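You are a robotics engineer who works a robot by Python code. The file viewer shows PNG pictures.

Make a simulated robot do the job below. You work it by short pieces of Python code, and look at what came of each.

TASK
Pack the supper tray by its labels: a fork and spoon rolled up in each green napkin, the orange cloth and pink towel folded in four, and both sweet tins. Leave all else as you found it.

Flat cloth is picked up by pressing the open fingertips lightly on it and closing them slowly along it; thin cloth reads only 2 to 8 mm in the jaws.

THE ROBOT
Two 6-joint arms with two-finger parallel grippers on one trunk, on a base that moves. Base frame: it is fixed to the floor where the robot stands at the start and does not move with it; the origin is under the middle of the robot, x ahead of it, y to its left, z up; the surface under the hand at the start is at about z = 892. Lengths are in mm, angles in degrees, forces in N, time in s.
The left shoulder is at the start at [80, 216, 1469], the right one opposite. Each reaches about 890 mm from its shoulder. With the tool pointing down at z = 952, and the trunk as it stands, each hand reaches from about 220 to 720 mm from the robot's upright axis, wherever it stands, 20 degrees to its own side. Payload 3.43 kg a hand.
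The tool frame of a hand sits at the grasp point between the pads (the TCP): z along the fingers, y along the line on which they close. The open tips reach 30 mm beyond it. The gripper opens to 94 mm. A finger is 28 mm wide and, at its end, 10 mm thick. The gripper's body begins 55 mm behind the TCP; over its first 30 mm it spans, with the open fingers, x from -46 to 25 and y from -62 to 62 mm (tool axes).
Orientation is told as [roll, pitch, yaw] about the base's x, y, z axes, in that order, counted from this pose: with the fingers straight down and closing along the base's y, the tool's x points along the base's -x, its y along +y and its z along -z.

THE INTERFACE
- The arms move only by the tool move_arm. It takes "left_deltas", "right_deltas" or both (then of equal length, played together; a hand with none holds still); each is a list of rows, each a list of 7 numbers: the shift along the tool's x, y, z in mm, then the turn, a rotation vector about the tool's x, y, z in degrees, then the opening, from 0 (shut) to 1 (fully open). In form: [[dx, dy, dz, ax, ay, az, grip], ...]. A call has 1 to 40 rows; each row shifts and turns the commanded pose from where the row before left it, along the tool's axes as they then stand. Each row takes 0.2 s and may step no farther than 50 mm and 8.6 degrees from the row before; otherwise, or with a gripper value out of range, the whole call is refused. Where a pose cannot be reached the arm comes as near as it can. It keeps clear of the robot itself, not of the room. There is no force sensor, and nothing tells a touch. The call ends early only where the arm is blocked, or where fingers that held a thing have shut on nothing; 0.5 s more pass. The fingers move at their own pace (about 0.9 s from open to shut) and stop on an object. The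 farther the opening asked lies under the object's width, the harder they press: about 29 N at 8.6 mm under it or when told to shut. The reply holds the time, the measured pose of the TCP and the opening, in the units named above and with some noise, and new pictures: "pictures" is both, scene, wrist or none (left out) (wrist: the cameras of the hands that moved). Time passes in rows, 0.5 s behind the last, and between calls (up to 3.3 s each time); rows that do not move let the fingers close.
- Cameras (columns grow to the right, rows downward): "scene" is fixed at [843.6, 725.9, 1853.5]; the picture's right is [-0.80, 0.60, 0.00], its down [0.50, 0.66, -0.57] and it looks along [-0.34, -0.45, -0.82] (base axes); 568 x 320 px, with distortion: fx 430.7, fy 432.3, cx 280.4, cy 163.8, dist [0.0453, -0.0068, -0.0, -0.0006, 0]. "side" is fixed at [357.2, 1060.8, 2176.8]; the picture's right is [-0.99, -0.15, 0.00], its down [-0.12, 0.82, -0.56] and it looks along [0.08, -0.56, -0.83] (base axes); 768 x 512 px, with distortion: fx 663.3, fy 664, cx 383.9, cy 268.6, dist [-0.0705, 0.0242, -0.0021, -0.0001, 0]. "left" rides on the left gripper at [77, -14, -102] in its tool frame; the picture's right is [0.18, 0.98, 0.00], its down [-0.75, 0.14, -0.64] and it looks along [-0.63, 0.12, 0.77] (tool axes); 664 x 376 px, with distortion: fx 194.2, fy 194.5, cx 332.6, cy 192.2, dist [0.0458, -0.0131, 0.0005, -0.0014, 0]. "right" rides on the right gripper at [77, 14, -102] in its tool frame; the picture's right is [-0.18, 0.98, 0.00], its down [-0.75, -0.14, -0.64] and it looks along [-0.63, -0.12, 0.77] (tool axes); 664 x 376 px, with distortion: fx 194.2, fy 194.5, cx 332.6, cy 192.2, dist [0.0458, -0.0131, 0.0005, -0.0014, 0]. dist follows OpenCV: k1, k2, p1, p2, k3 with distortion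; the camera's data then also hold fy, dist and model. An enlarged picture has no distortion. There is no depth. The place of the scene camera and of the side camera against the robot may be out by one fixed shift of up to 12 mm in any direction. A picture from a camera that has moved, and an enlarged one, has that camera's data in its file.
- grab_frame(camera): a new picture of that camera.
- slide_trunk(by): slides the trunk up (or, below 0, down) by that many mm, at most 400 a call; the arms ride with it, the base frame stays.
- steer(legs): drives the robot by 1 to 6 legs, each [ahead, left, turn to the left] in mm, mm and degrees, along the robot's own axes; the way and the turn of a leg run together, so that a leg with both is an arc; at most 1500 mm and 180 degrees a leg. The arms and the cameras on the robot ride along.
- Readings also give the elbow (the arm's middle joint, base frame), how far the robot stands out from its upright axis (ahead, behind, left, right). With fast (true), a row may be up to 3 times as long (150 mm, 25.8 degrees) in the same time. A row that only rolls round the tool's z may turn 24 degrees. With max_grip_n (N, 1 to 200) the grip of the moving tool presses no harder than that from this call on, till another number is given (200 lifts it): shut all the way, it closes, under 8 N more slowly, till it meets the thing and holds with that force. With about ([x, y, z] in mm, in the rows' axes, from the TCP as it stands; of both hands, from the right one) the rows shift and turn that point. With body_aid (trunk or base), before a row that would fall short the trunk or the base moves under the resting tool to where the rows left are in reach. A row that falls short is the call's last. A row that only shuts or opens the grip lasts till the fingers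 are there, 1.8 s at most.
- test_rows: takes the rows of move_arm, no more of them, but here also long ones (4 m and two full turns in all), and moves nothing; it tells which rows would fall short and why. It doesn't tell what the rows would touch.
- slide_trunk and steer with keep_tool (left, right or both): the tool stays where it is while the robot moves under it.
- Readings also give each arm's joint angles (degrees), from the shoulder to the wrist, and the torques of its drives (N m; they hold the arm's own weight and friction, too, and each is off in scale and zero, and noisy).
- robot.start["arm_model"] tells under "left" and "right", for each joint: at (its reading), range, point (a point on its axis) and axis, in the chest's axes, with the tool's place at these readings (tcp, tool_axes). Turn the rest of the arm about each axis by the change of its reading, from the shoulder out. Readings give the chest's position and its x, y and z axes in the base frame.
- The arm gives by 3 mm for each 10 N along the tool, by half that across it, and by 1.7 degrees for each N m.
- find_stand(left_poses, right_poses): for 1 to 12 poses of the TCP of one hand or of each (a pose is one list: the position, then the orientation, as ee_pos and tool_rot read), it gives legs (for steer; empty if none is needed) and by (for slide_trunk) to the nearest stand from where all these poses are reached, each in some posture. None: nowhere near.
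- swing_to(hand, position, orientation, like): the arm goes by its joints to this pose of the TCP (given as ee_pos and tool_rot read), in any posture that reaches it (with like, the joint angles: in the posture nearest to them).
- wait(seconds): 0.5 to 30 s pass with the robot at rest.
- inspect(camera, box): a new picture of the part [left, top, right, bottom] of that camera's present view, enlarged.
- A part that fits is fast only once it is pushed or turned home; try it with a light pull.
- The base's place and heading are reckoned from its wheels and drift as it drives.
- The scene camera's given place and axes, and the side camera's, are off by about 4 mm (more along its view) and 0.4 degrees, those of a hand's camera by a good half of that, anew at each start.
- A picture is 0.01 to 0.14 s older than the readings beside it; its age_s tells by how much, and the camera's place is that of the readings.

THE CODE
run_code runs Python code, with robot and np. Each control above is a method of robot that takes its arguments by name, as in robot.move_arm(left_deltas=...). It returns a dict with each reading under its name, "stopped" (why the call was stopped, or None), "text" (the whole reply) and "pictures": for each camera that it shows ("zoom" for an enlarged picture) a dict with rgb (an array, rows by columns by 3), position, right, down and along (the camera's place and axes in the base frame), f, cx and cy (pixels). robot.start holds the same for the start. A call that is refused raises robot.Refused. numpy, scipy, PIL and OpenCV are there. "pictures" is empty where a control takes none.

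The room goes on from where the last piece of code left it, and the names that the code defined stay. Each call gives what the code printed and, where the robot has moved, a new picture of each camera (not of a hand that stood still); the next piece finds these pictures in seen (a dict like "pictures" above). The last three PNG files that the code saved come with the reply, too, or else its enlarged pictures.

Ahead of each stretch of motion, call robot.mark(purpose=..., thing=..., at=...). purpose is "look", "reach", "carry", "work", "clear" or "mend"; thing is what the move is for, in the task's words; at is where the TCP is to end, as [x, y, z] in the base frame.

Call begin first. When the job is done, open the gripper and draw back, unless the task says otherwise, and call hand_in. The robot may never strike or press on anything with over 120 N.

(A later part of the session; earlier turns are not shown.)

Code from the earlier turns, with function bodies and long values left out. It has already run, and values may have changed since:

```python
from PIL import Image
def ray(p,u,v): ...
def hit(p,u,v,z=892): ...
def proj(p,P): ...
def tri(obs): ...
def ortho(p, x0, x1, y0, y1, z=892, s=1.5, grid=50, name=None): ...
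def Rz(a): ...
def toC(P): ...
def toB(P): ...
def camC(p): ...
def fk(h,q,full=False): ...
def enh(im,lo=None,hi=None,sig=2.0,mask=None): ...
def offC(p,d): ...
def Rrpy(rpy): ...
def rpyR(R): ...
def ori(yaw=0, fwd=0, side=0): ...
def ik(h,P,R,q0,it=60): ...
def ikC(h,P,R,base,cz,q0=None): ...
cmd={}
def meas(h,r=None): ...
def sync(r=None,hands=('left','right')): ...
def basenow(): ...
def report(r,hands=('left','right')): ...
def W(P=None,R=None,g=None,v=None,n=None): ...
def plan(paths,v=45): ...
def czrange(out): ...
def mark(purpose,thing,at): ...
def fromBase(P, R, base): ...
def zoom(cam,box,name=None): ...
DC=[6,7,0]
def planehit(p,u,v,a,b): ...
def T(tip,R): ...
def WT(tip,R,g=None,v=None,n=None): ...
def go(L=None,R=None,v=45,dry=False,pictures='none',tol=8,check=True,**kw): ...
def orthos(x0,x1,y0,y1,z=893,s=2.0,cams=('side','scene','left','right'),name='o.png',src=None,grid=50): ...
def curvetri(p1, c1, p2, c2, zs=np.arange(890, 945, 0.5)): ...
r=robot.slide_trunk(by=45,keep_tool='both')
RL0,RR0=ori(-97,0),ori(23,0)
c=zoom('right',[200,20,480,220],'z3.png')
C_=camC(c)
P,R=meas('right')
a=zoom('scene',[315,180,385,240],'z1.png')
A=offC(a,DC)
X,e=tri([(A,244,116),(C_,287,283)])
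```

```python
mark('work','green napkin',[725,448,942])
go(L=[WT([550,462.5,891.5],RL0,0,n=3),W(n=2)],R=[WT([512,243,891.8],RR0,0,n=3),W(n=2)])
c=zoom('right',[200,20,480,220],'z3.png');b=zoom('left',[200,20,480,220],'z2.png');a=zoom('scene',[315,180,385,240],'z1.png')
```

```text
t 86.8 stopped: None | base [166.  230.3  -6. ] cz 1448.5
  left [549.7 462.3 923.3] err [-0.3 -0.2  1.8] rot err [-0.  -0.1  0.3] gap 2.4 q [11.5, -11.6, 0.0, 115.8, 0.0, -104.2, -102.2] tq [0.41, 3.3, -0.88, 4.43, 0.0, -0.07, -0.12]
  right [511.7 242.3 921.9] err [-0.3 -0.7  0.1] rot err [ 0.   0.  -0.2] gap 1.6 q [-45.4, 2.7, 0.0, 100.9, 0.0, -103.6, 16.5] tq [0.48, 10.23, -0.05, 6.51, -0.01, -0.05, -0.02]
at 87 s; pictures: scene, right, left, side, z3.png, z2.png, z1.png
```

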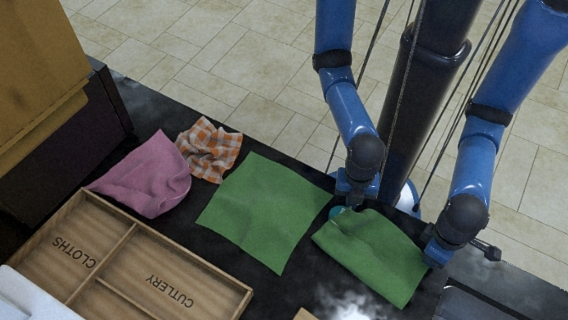

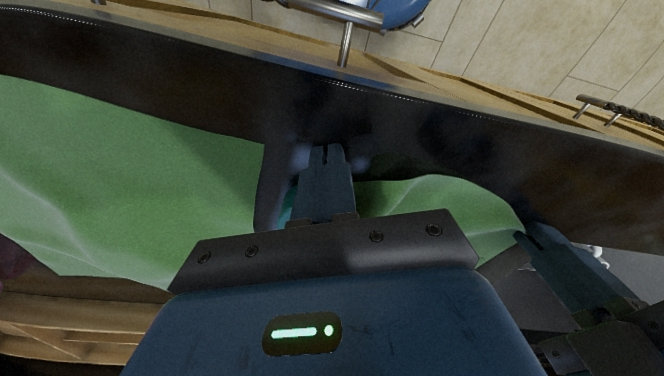

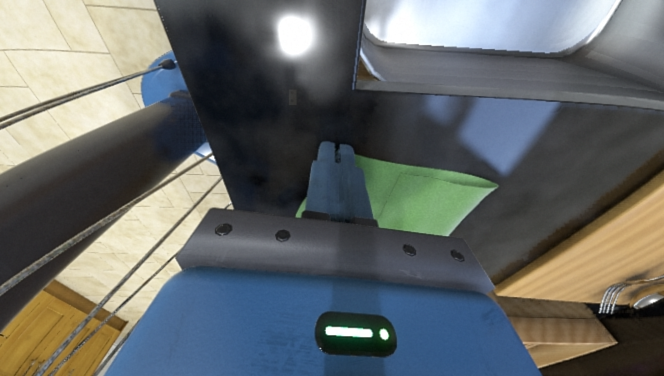

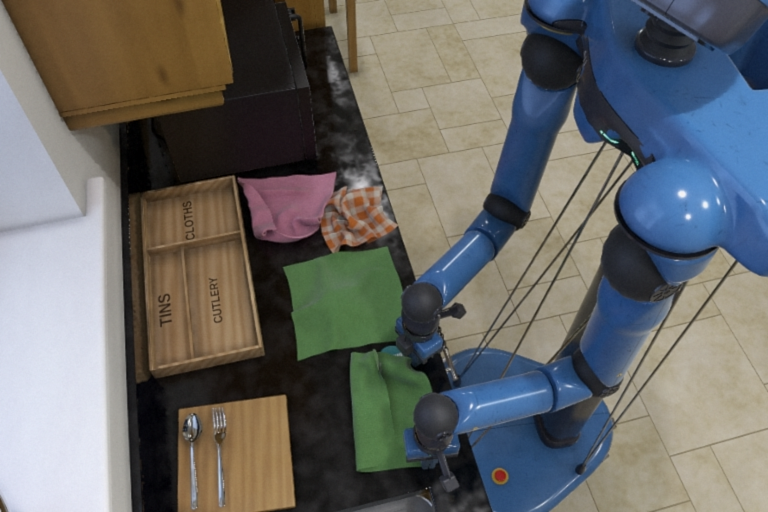

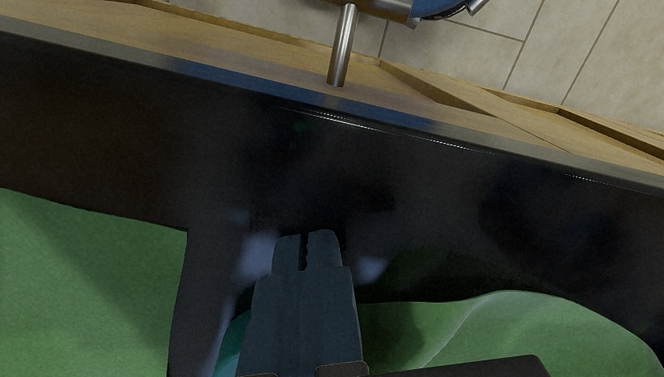

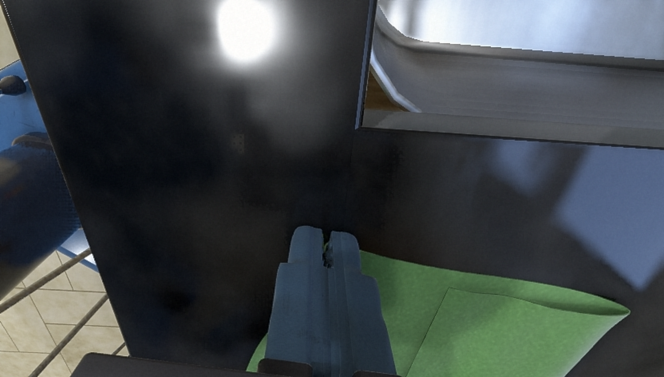

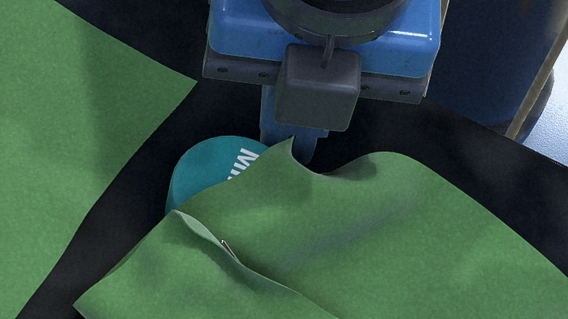

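```python
go(L=[WT([562,461,925],ori(-97,3)),WT([590,459,952],ori(-97,5)),WT([630,455,960],ori(-97,3))],
   R=[WT([518,234,925],ori(38,3)),WT([548,218,952],ori(58,5)),WT([595,205,958],ori(78,3))],v=22)
c=zoom('right',[200,20,520,240],'z3.png');b=zoom('left',[180,20,500,240],'z2.png');a=zoom('scene',[290,190,450,320],'z1.png')
```

```text
t 90.5 stopped: None | base [166.  230.3  -6. ] cz 1448.5
  left [627.4 454.1 990.7] err [-1.  -0.9  0.7] rot err [ 0.3 -0.3 -0.1] gap 2.4 q [8.9, 1.3, 0.0, 115.2, -0.2, -113.2, -100.0] tq [0.7, 7.74, -1.22, 6.07, 0.06, 0.09, -0.1]
  right [593.2 204.8 988.7] err [-0.2 -0.2  0.7] rot err [-0.3  0.  -0. ] gap 1.6 q [-35.1, 10.7, 0.0, 103.1, -1.8, -111.3, -49.6] tq [0.49, 11.86, -0.11, 7.15, -0.13, -0.05, 0.02]
at 91 s; pictures: scene, right, left, side, z3.png, z2.png, z1.png
```

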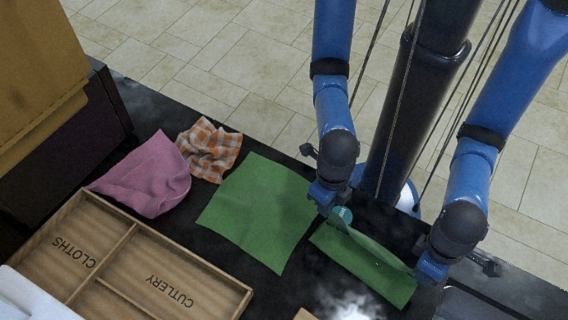

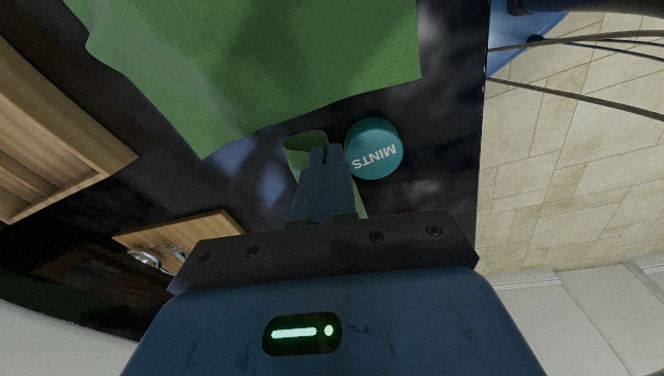

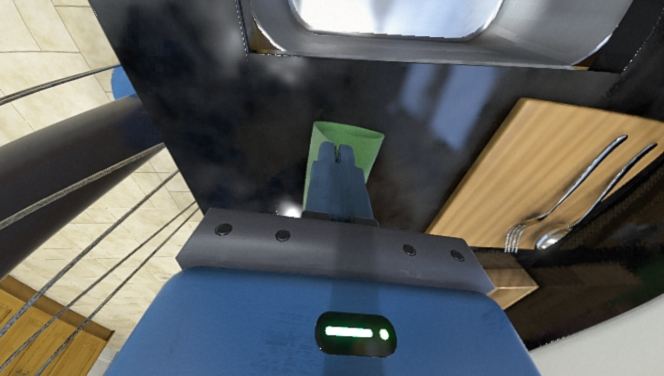

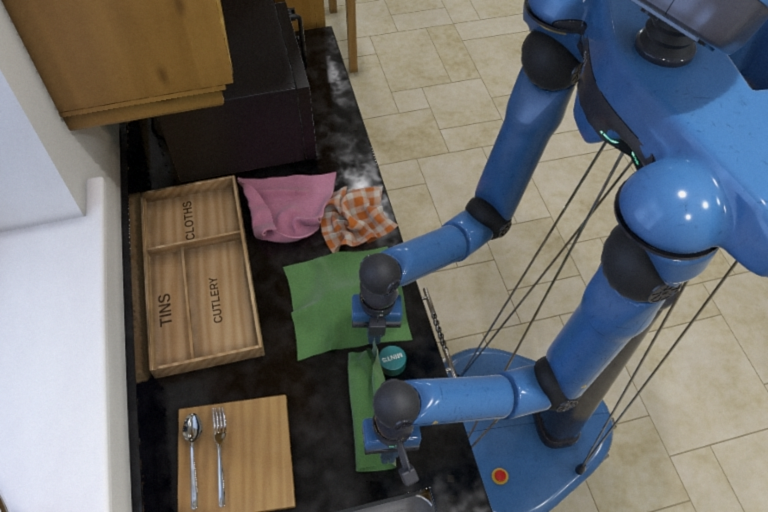

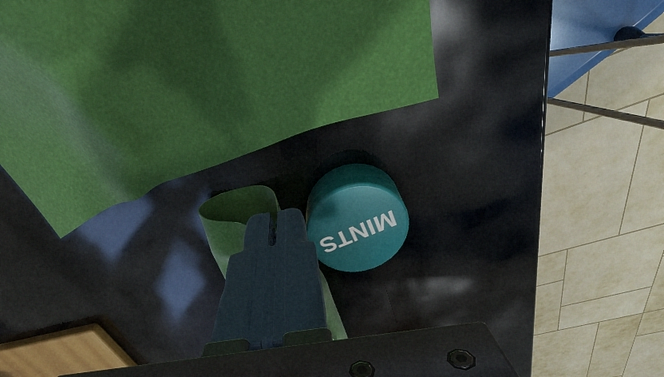

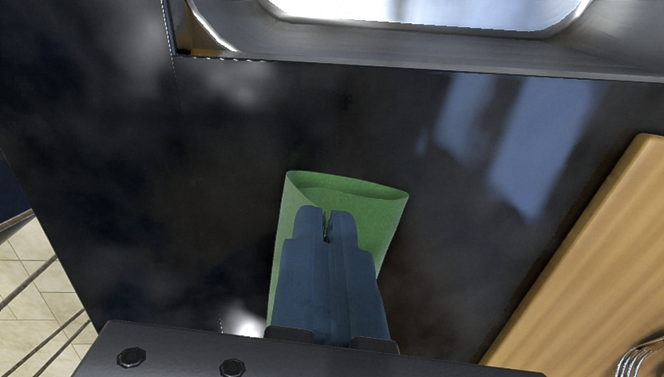

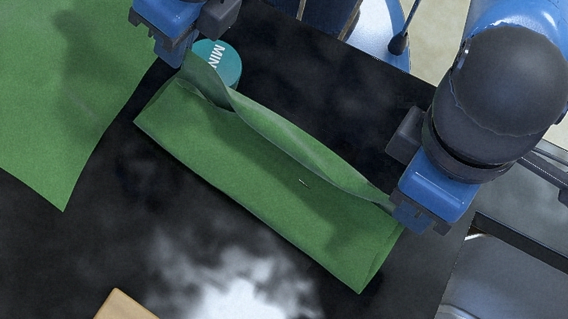

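```python
go(L=[WT([672,451,952],ori(-97,0)),WT([708,447,930],ori(-97,-4)),WT([730,445,910],ori(-97,-6))],
   R=[WT([640,201,948],ori(83,0)),WT([678,199,926],ori(83,-4)),WT([700,198,906],ori(83,-6))],v=18)
c=zoom('right',[230,40,510,230],'z3.png');b=zoom('left',[150,40,430,230],'z2.png')
orthos(540,780,170,500,z=903,s=1.9,cams=('side','scene'))
```

```text
t 92.8 stopped: None | base [166.  230.3  -6. ] cz 1448.5
  left [733.7 444.7 940.9] err [ 0.6 -0.3  1.1] rot err [ 0.  -0.1 -0.1] gap 2.4 q [7.1, 21.1, 0.0, 79.3, -0.2, -106.3, -98.2] tq [-0.23, 13.66, -1.16, 5.75, 0.12, -0.3, -0.07]
  right [703.  197.2 936.6] err [-0.2 -0.8  0.8] rot err [-0.1 -0.2 -0. ] gap 1.6 q [-27.0, 30.1, 0.0, 64.2, 2.0, -99.7, -61.8] tq [0.54, 17.93, -0.24, 6.54, 0.08, -0.28, -0.04]
at 93 s; pictures: scene, right, left, side, z3.png, z2.png, o.png
```

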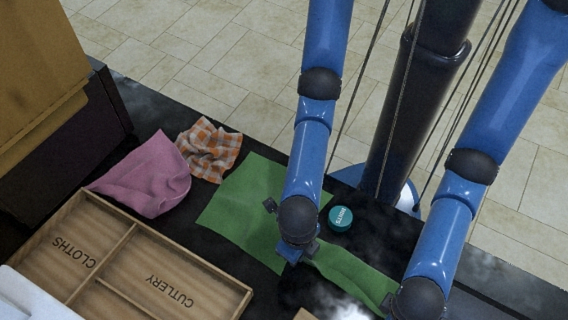

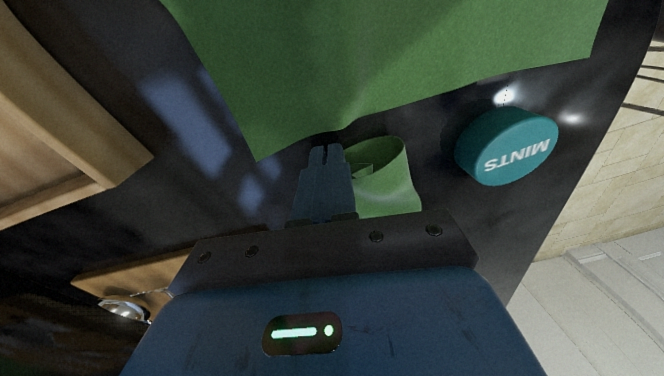

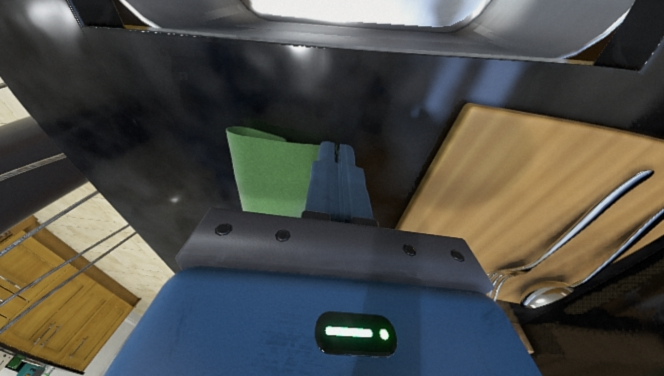

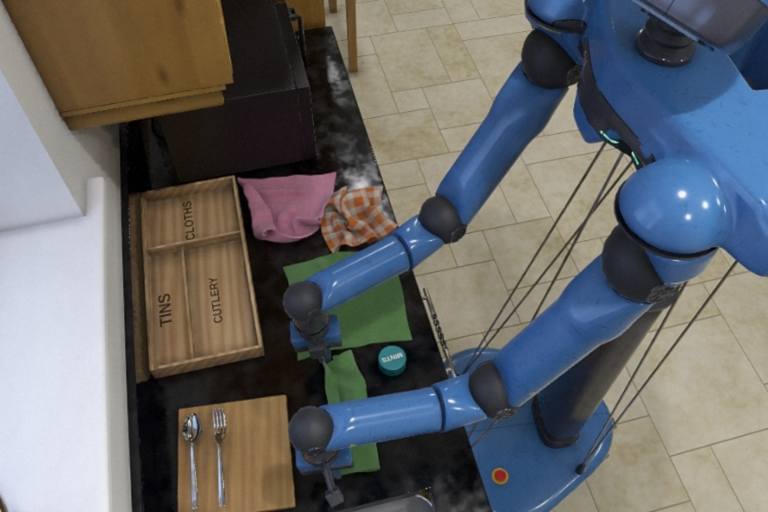

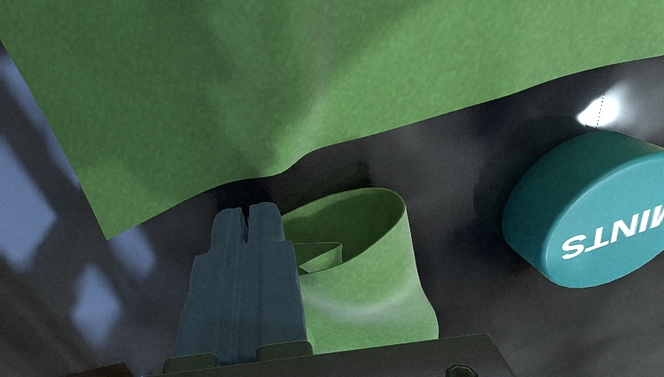

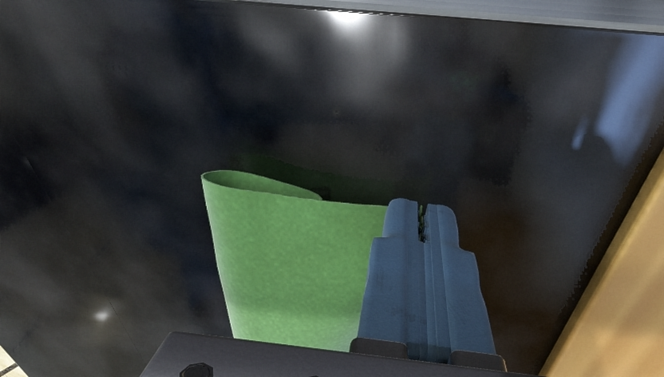

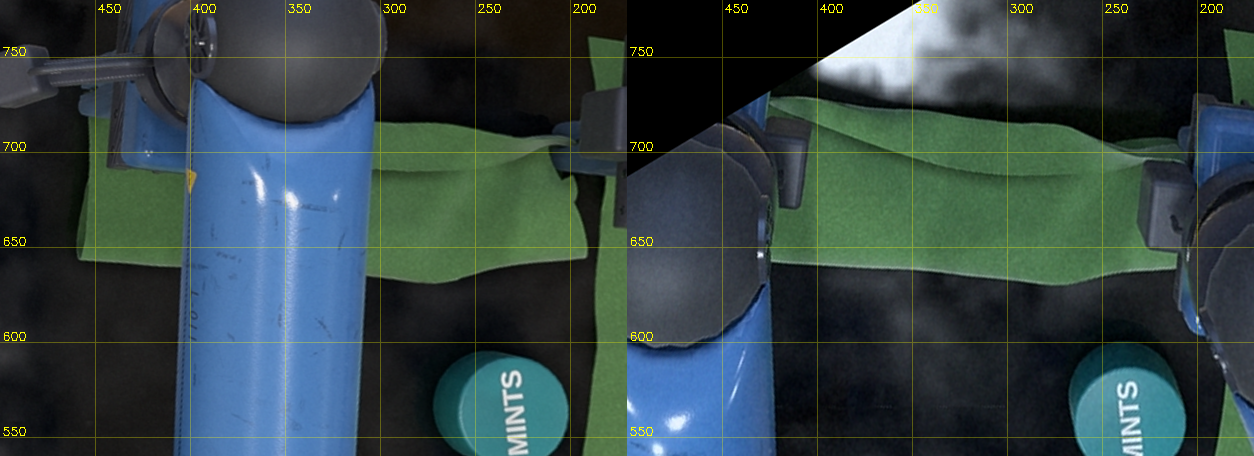

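```python
mark('clear','green napkin',[690,400,985])
go(L=[W(g=24)],R=[W(g=24)])
go(L=[WT([742,442,930],ori(-96,-4),30),WT([690,405,955],ori(-93,4),70)],
   R=[WT([712,196,930],ori(84,-4),30),WT([678,240,958],ori(87,4),70)],v=25)
c=zoom('right',[200,20,480,210],'z3.png');b=zoom('left',[190,20,470,210],'z2.png')
orthos(540,790,170,500,z=903,s=1.9,cams=('side','scene','left','right'))
```

```text
t 93.8 stopped: None | base [166.  230.3  -6. ] cz 1448.5
  left [733.5 444.7 940.9] err [ 0.4 -0.3  1.1] rot err [ 0.  -0.1 -0.1] gap 24.3 q [7.1, 21.0, 0.0, 79.5, -0.2, -106.4, -98.2] tq [0.13, 14.01, -0.77, 5.99, 0.06, -0.21, -0.08]
  right [703.6 197.2 936. ] err [ 0.5 -0.8  0.2] rot err [-0.1 -0.2 -0. ] gap 23.7 q [-27.0, 30.2, 0.0, 64.0, 2.0, -99.6, -61.9] tq [0.2, 18.26, -0.07, 6.79, 0.0, -0.21, -0.01]
t 95.9 stopped: None | base [166.  230.3  -6. ] cz 1448.5
  left [686.6 405.1 986.3] err [-1.3  0.1  1.4] rot err [ 0.2 -0.  -0.3] gap 70.4 q [1.6, 9.7, 0.0, 103.8, -0.5, -109.6, -89.0] tq [0.55, 10.18, -1.05, 6.44, 0.08, 0.03, -0.12]
  right [675.5 239.9 988.5] err [-0.4 -0.1  0.6] rot err [-0.1  0.2 -0.2] gap 70.2 q [-34.1, 24.1, 0.0, 83.4, -1.9, -104.2, -59.3] tq [0.47, 16.37, -0.21, 7.09, -0.07, 0.04, -0.02]
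at 96 s; pictures: scene, right, left, side, z3.png, z2.png, o.png
```

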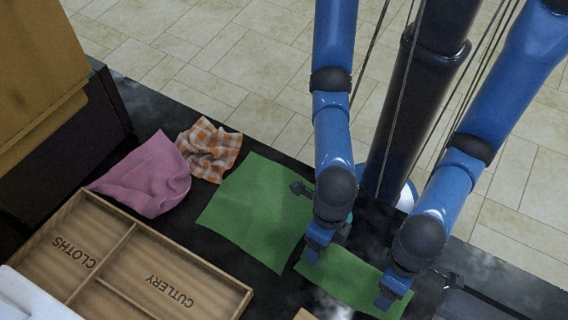

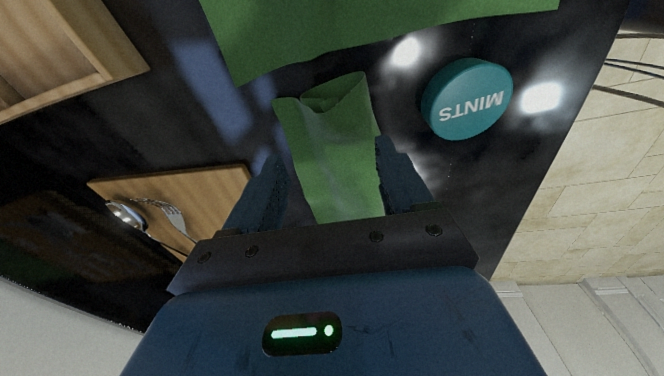

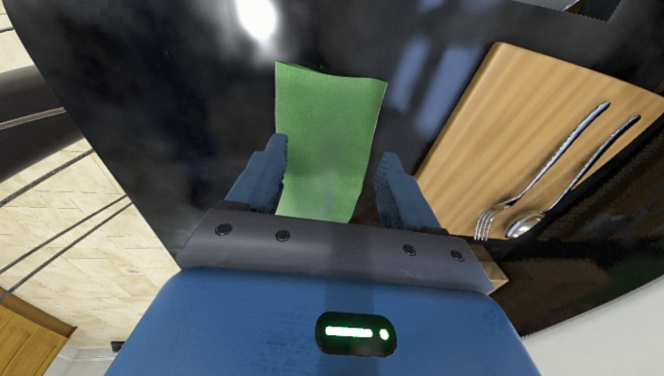

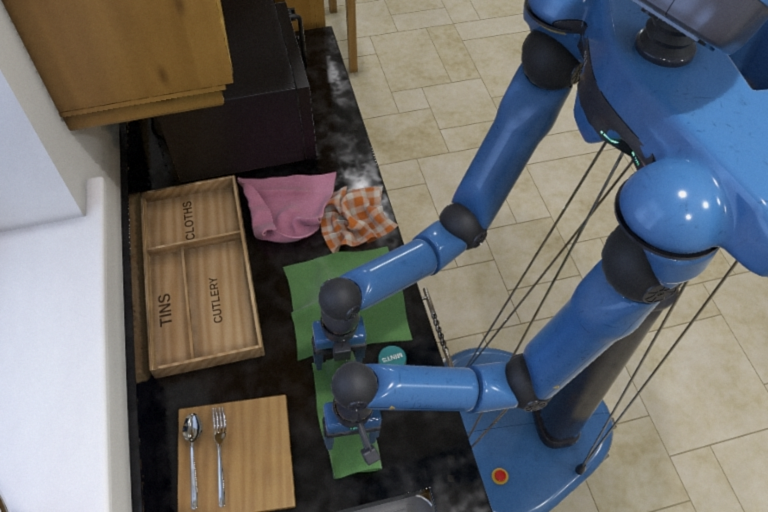

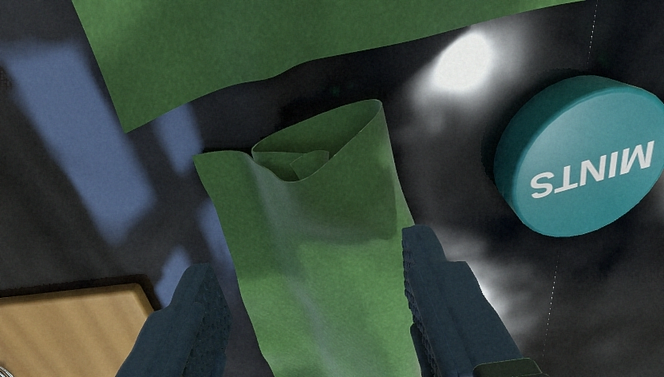

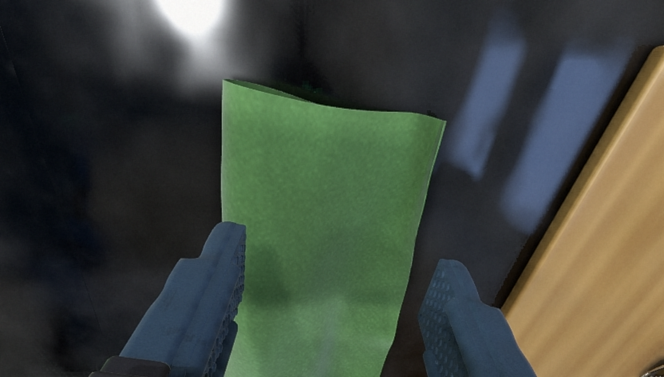

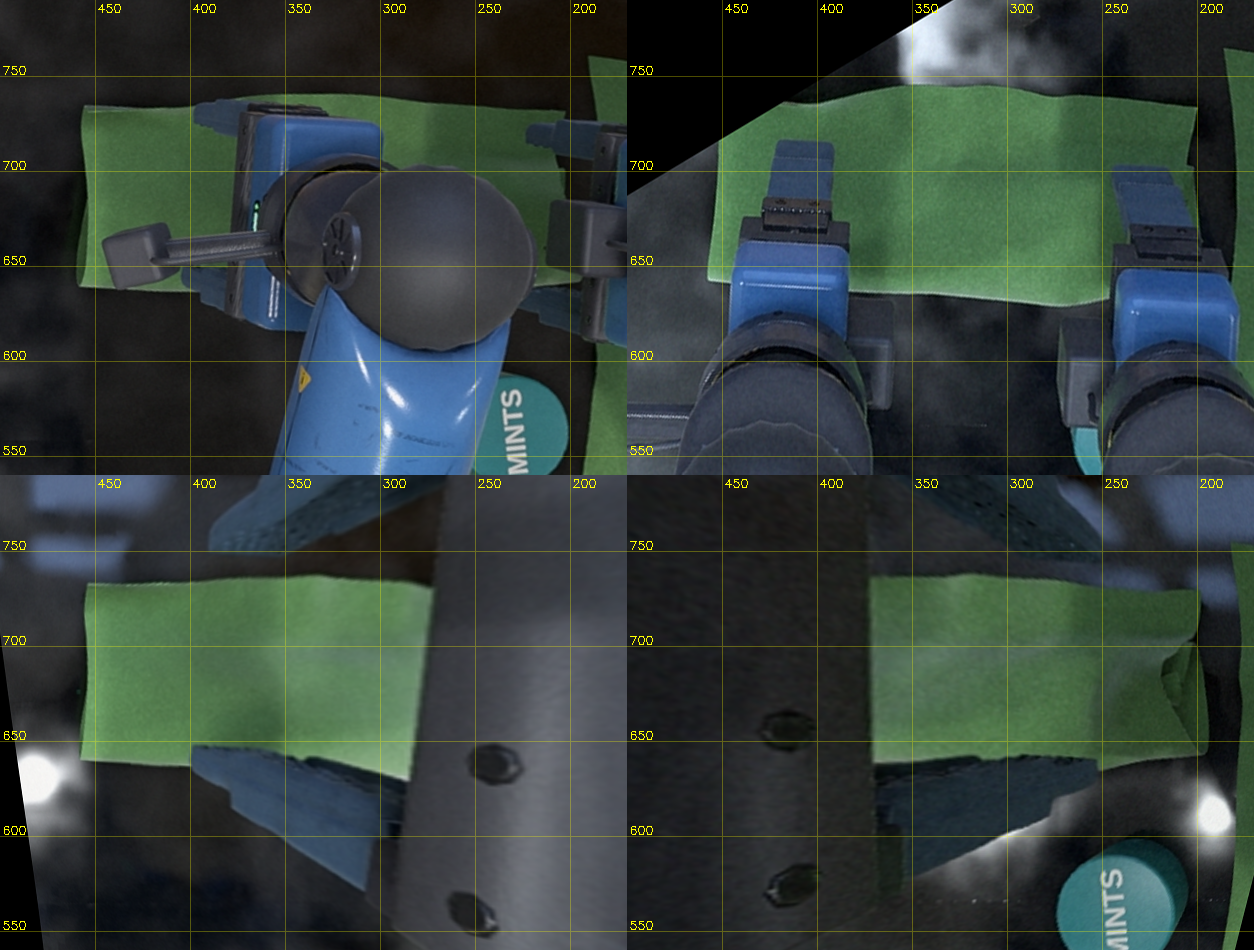

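```python
B2=(166,60,-6)
for h,P,R in [('left',T([938,70,905],ori(-90,25)),ori(-90,25)),('right',T([938,-60,905],ori(90,25)),ori(90,25)),('left',T([995,345,907],ori(-94,20)),ori(-94,20)),('left',T([680,45,900],ori(-90,20)),ori(-90,20)),('left',T([690,200,975],ori(-90,20)),ori(-90,20)),('right',T([690,60,975],ori(90,20)),ori(90,20)),('left',T([1015,80,900],ori(0,35)),ori(0,35)),('right',T([1015,-80,900],ori(0,35)),ori(0,35))]:
    ok=[cz for cz in range(1109,1510,20) if ikC(h,P,R,B2,cz)[1]<1];print(h,P,(min(ok),max(ok)) if ok else None)
mark('reach','rolled napkin',[664,405,923])
RL0,RR0=ori(-92,0),ori(88,0)
go(L=[WT([665,405,930],RL0,64),WT([664,405,893],RL0,64,v=18)],R=[WT([663,268,934],RR0,76),WT([662,273,893],RR0,76,v=18)])
go(L=[W(g=0)],R=[W(g=0)],max_grip_n=6)
c=zoom('right',[200,0,480,190],'z3.png');b=zoom('left',[190,0,470,190],'z2.png');a=zoom('scene',[280,215,430,320],'z1.png')
```

```text
left [925.3  70.  932.2] (1109, 1429)
right [925.3 -60.  932.2] (1109, 1389)
left [984.7 345.  935.2] (1109, 1329)
left [669.7  45.  928.2] (1289, 1509)
left [ 679.7  200.  1003.2] (1349, 1509)
right [ 679.7   60.  1003.2] (1329, 1509)
left [997.8  80.  924.6] (1109, 1329)
right [997.8 -80.  924.6] (1109, 1249)
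t 97.7 stopped: None | base [166.  230.3  -6. ] cz 1448.5
  left [664.  404.7 924.1] err [-0.  -0.3  1.1] rot err [ 0.1 -0.5 -0.1] gap 64.3 q [1.4, 6.1, 0.0, 97.2, -0.2, -102.8, -87.5] tq [-0.06, 9.75, -0.74, 5.93, 0.04, -0.1, -0.09]
  right [662.  272.6 923.2] err [ 0.  -0.4  0.2] rot err [-0.1 -0.2  0.2] gap 76.3 q [-37.4, 25.8, 0.0, 69.0, -0.2, -94.7, -56.8] tq [0.5, 16.23, -0.09, 6.74, -0.03, -0.03, -0.01]
t 101.9 stopped: None | base [166.  230.3  -6. ] cz 1448.5
  left [664.  404.3 923.8] err [ 0.  -0.7  0.8] rot err [ 0.2 -0.2  0.1] gap 14.6 q [1.3, 6.2, 0.0, 97.0, -0.3, -103.0, -87.2] tq [0.14, 8.87, -1.32, 6.17, 0.24, -0.11, -0.1]
  right [662.1 272.5 923.1] err [ 0.1 -0.5  0.1] rot err [-0.2 -0.3  0.2] gap 40.5 q [-37.5, 25.8, 0.0, 69.0, -0.3, -94.7, -56.8] tq [0.32, 16.31, -0.03, 7.01, -0.05, 0.02, 0.0]
at 103 s; pictures: scene, right, left, side, z3.png, z2.png, z1.png
```

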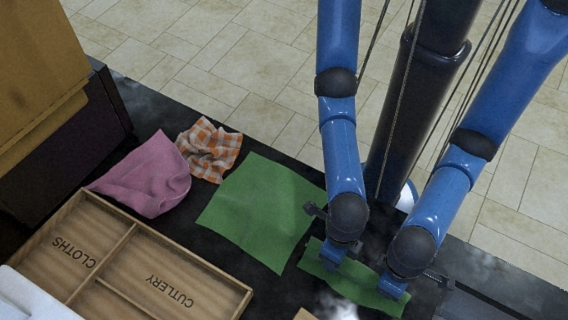

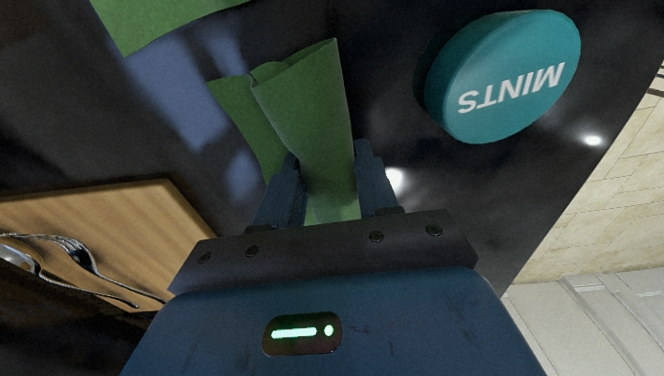

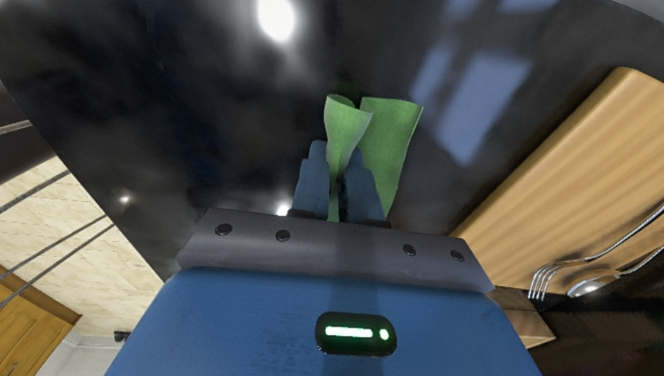

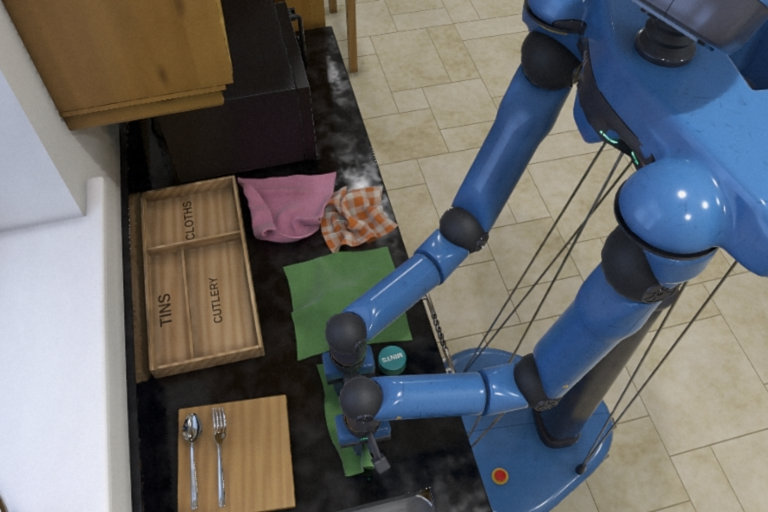

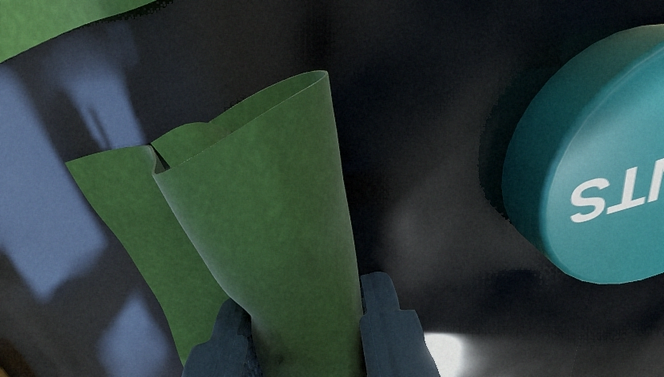

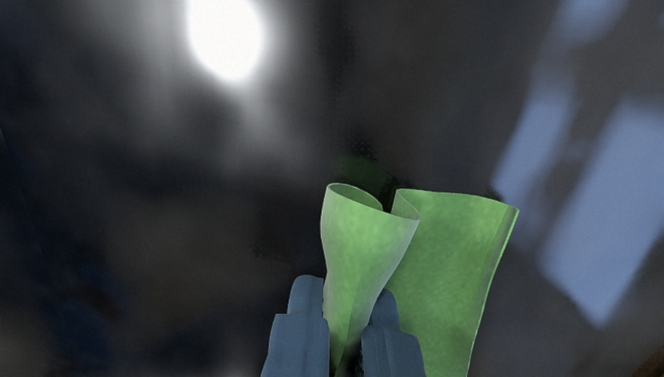

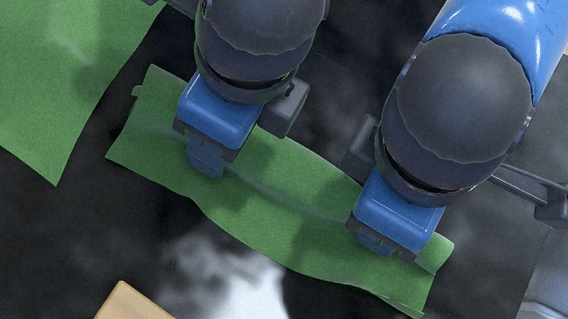

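```python
mark('carry','rolled napkin',[925,70,935])
go(L=[WT([672,405,915],ori(-92,4)),WT([705,404,955],ori(-91,14)),WT([765,404,975],ori(-90,22))],
   R=[WT([670,273,915],ori(88,4)),WT([704,273,955],ori(89,14)),WT([766,272,975],ori(90,22))],v=25)
c=zoom('right',[200,0,480,190],'z3.png');b=zoom('left',[190,0,470,190],'z2.png');a=zoom('side',[260,310,400,480],'z1.png')
```

```text
t 104.6 stopped: stopped in row 4 (right hand): the held thing left the tool; the commanded pose is now the measured one | base [166.  230.3  -6. ] cz 1448.5
  left [709.6 403.5 991.8] err [-44.1  -0.5 -11. ] rot err [ 0.6  5.9 -0.7] gap 9.0 q [1.0, 6.6, 0.0, 107.5, -1.8, -98.1, -86.2] tq [0.1, 9.36, -0.73, 6.21, -0.02, 0.33, -0.07]
  right [708.8 272.8 990.2] err [-45.9   0.8 -12.6] rot err [ 0.2  6.3 -0.8] gap 20.5 q [-37.9, 25.2, 0.0, 80.6, -8.2, -92.4, -58.6] tq [0.09, 16.58, -0.23, 7.03, -0.28, 0.29, 0.03]
time_s: 104.6
left_ee_pos: [506.8, 640.0, 991.8]
left_tool_rot: [16.1, 0.6, -68.7]
left_finger_gap: 9.0
left_joint angles: [1.0, 6.6, 0.0, 107.5, -1.8, -98.1, -86.2]
left_joint torques: [0.1, 9.36, -0.73, 6.21, -0.02, 0.33, -0.07]
left_elbow: [163.0, 527.9, 1093.0]
right_ee_pos: [555.0, 518.5, 990.2]
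right_tool_rot: [-15.7, -0.2, 111.2]
right_finger_gap: 20.5
right_joint angles: [-37.9, 25.2, 0.0, 80.6, -8.2, -92.4, -58.6]
right_joint torques: [0.09, 16.58, -0.23, 7.03, -0.28, 0.29, 0.03]
right_elbow: [317.0, 243.0, 1137.0]
left joints allow a turn about the tool's z of: [80.0, -250.0]
right joints allow a turn about the tool's z of: [230.0, -110.0]
trunk travel left (down, up): [-780.0, 60.0]
robot x, y, heading: [67.6, 275.7, 16.0]
stands out: [570.0, 410.0, 370.0, 340.0]
chest position: [70.3, 276.6, 1448.5]
chest axes: [[0.9615, 0.2747, -0.0004], [-0.2747, 0.9615, -0.0001], [0.0003, 0.0002, 1.0]]
stopped in row 4 (right hand): the held thing left the tool; the commanded pose is now the measured one
Traceback (most recent call last):
  File "code47", line 3, in <module>
    go(L=[WT([672,405,915],ori(-92,4)),WT([705,404,955],ori(-91,14)),WT([765,404,975],ori(-90,22))],
    ~~^^^^^^^^^^^^^^^^^^^^^^^^^^^^^^^^^^^^^^^^^^^^^^^^^^^^^^^^^^^^^^^^^^^^^^^^^^^^^^^^^^^^^^^^^^^^^^
  File "code19", line 25, in go
    report(r,list(rows));print(r['text']);sync(r,list(rows));raise RuntimeError('stopped or short')
                                                             ^^^^^^^^^^^^^^^^^^^^^^^^^^^^^^^^^^^^^^
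RuntimeError: stopped or short
at 105 s; pictures: scene, right, left, side
```

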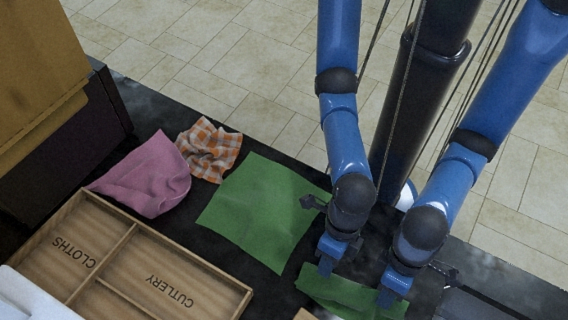

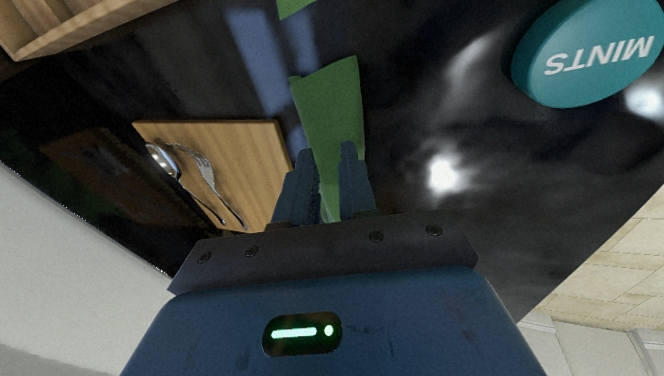

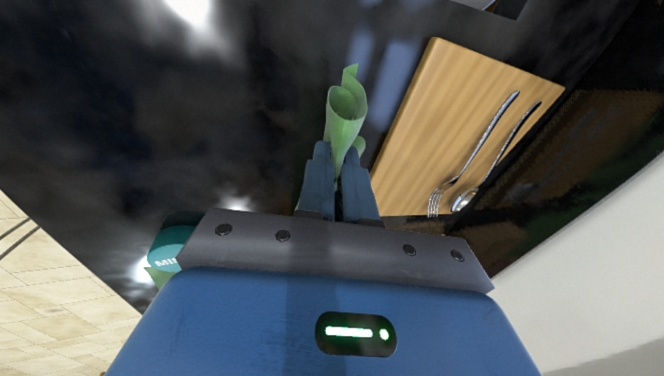

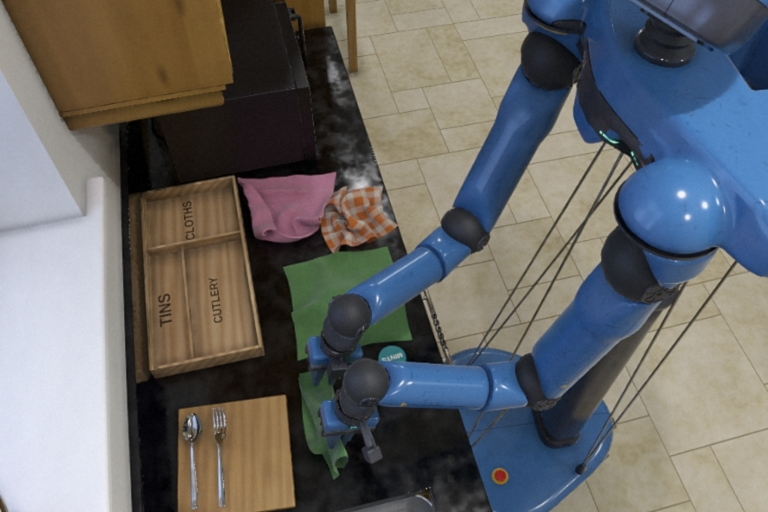

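```python
c=zoom('right',[220,30,460,230],'z3.png');a=zoom('scene',[280,230,420,320],'z2.png');b=zoom('side',[275,350,395,490],'z1.png')
```

```text
at 106 s; pictures: z3.png, z2.png, z1.png
```

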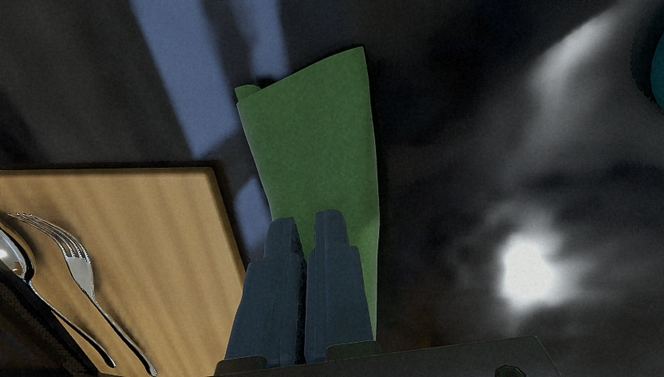

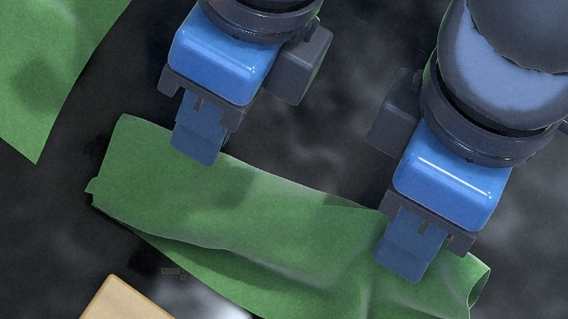

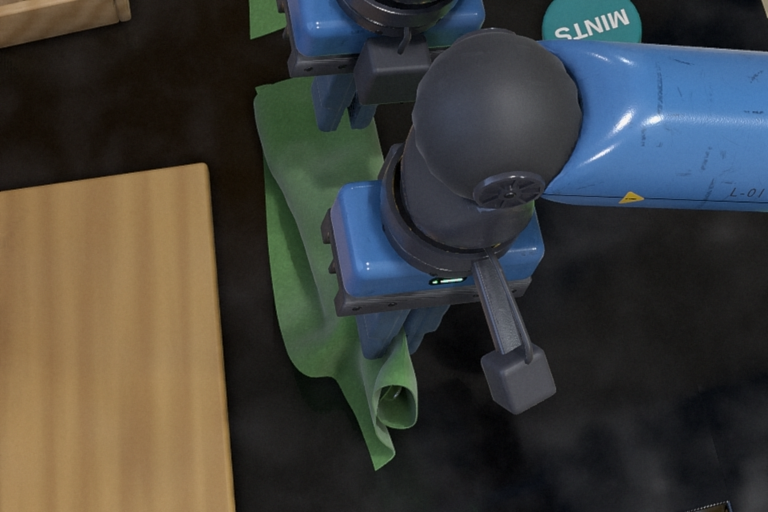

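```python
mark('mend','rolled napkin',[726,404,925])
go(L=[WT([729,404,930],ori(-90,7)),WT([726,404,895],ori(-90,0),v=18)],R=[WT([724,280,962],ori(89,8,8),50),WT([730,296,945],ori(90,0,14),72)])
c=zoom('right',[200,0,480,190],'z3.png');b=zoom('left',[190,0,470,190],'z2.png')
orthos(620,830,180,500,z=903,s=1.9,cams=('side','scene','left','right'))
```

```text
t 107.7 stopped: None | base [166.1 230.2  -6. ] cz 1448.5
  left [727.9 403.1 937.7] err [ 1.9 -0.9 12.7] rot err [-0.3 -0.7  0.2] gap 6.4 q [2.2, 16.7, 0.0, 85.2, 0.3, -101.4, -85.9] tq [0.38, 1.11, -0.95, -2.42, -0.12, -0.71, -0.27]
  right [731.8 287.  974.2] err [ 1.8 -1.8  0.1] rot err [ 0.1 -0.3 -0.1] gap 71.5 q [-30.5, 35.0, 0.0, 61.5, 12.6, -90.4, -64.8] tq [0.23, 18.86, -0.18, 6.24, 0.15, 0.31, -0.03]
time_s: 107.7
left_ee_pos: [523.9, 646.4, 937.7]
left_tool_rot: [0.7, -0.3, -67.8]
left_finger_gap: 6.4
left_joint angles: [2.2, 16.7, 0.0, 85.2, 0.3, -101.4, -85.9]
left_joint torques: [0.38, 1.11, -0.95, -2.42, -0.12, -0.71, -0.27]
left_elbow: [221.0, 549.0, 1112.0]
right_ee_pos: [571.0, 540.2, 974.2]
right_tool_rot: [-0.3, -14.1, 112.0]
right_finger_gap: 71.5
right_joint angles: [-30.5, 35.0, 0.0, 61.5, 12.6, -90.4, -64.8]
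right_joint torques: [0.23, 18.86, -0.18, 6.24, 0.15, 0.31, -0.03]
right_elbow: [370.0, 263.0, 1173.0]
left joints allow a turn about the tool's z of: [80.0, -250.0]
right joints allow a turn about the tool's z of: [160.0, -100.0]
trunk travel left (down, up): [-780.0, 60.0]
robot x, y, heading: [67.8, 275.7, 16.0]
stands out: [610.0, 410.0, 370.0, 340.0]
chest position: [67.6, 274.4, 1448.5]
chest axes: [[0.9616, 0.2743, 0.0021], [-0.2743, 0.9616, 0.0009], [-0.0018, -0.0014, 1.0]]
Traceback (most recent call last):
  File "code49", line 3, in <module>
    go(L=[WT([729,404,930],ori(-90,7)),WT([726,404,895],ori(-90,0),v=18)],R=[WT([724,280,962],ori(89,8,8),50),WT([730,296,945],ori(90,0,14),72)])
    ~~^^^^^^^^^^^^^^^^^^^^^^^^^^^^^^^^^^^^^^^^^^^^^^^^^^^^^^^^^^^^^^^^^^^^^^^^^^^^^^^^^^^^^^^^^^^^^^^^^^^^^^^^^^^^^^^^^^^^^^^^^^^^^^^^^^^^^^^^^^^
  File "code19", line 25, in go
    report(r,list(rows));print(r['text']);sync(r,list(rows));raise RuntimeError('stopped or short')
                                                             ^^^^^^^^^^^^^^^^^^^^^^^^^^^^^^^^^^^^^^
RuntimeError: stopped or short
at 108 s; pictures: scene, right, left, side
```

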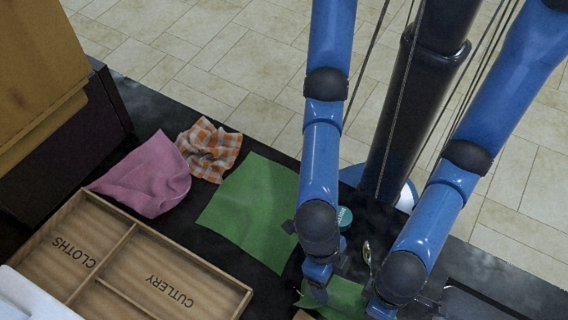

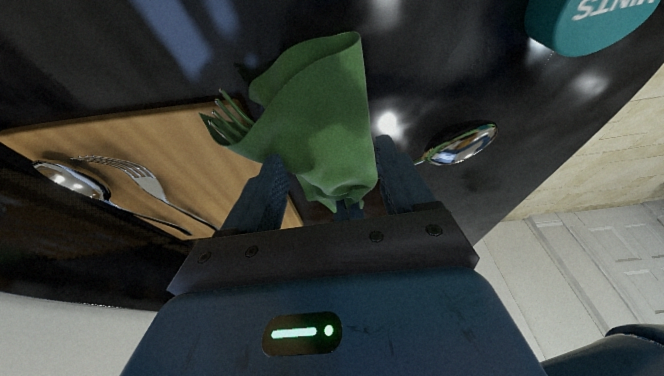

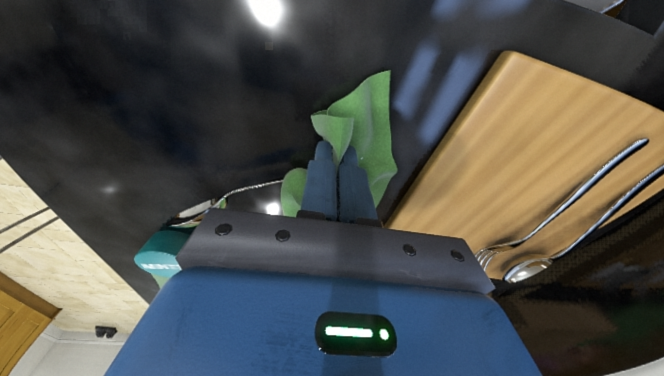

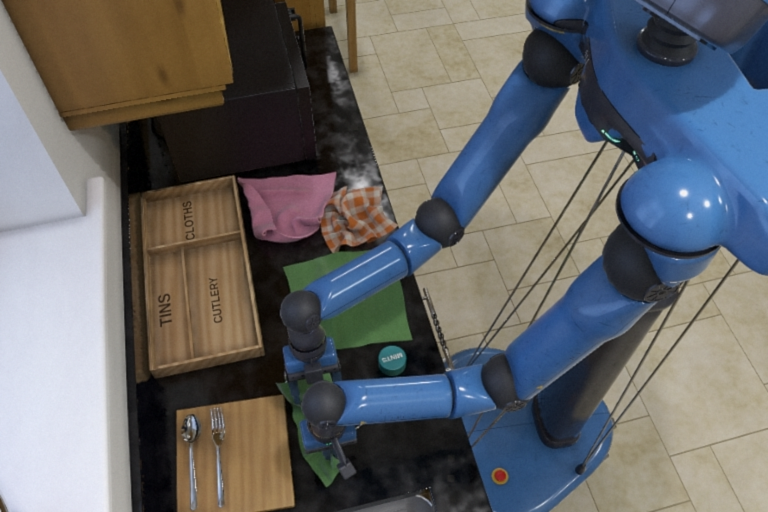

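```python
cmd['left'][0]=T([726,404,895],ori(-90,0));cmd['left'][1]=ori(-90,0)
cmd['right'][0]=T([730,296,945],ori(90,0,14));cmd['right'][1]=ori(90,0,14)
c=zoom('right',[180,15,510,235],'z3.png');b=zoom('left',[160,50,430,240],'z2.png');a=zoom('scene',[285,220,425,320],'z1.png')
```

```text
at 112 s; pictures: z3.png, z2.png, z1.png
```

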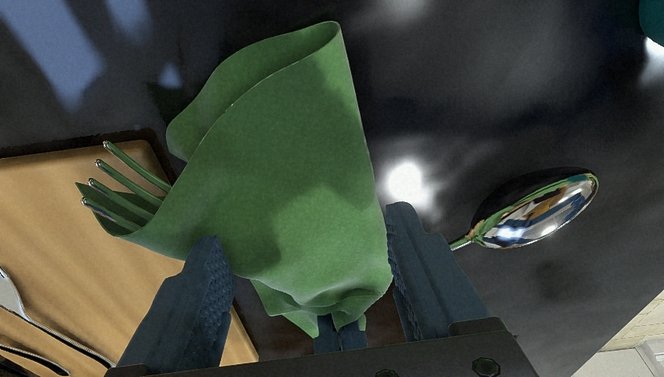

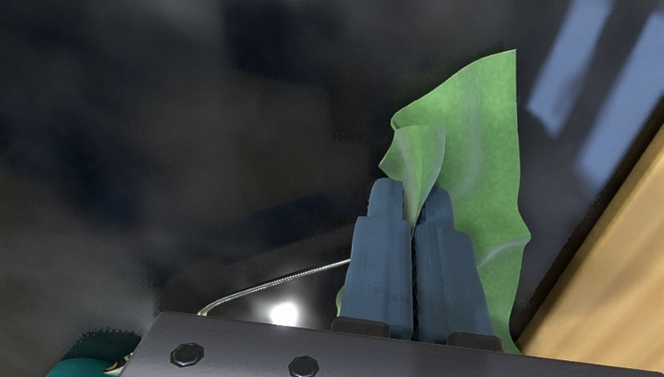

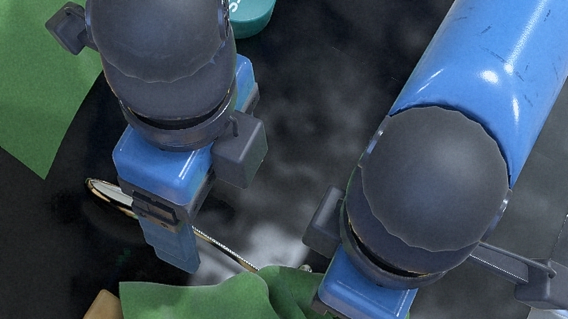

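```python
for c in ['scene','side','left','right']:
    r=robot.grab_frame(camera=c);print(c,r['text'][:200],r['pictures'][c].get('age_s'))
    globals()['f_'+c]=r['pictures'][c]
Image.fromarray(np.vstack([f_left['rgb'],f_right['rgb']])).save('z1.png')
a=zoom('scene',[255,190,455,320],'z2.png');b=zoom('side',[240,320,440,500],'z3.png')
```

```text
scene taken 0.073
side taken 0.068
left taken 0.079
right taken 0.096
at 116 s; pictures: z1.png, z2.png, z3.png
```

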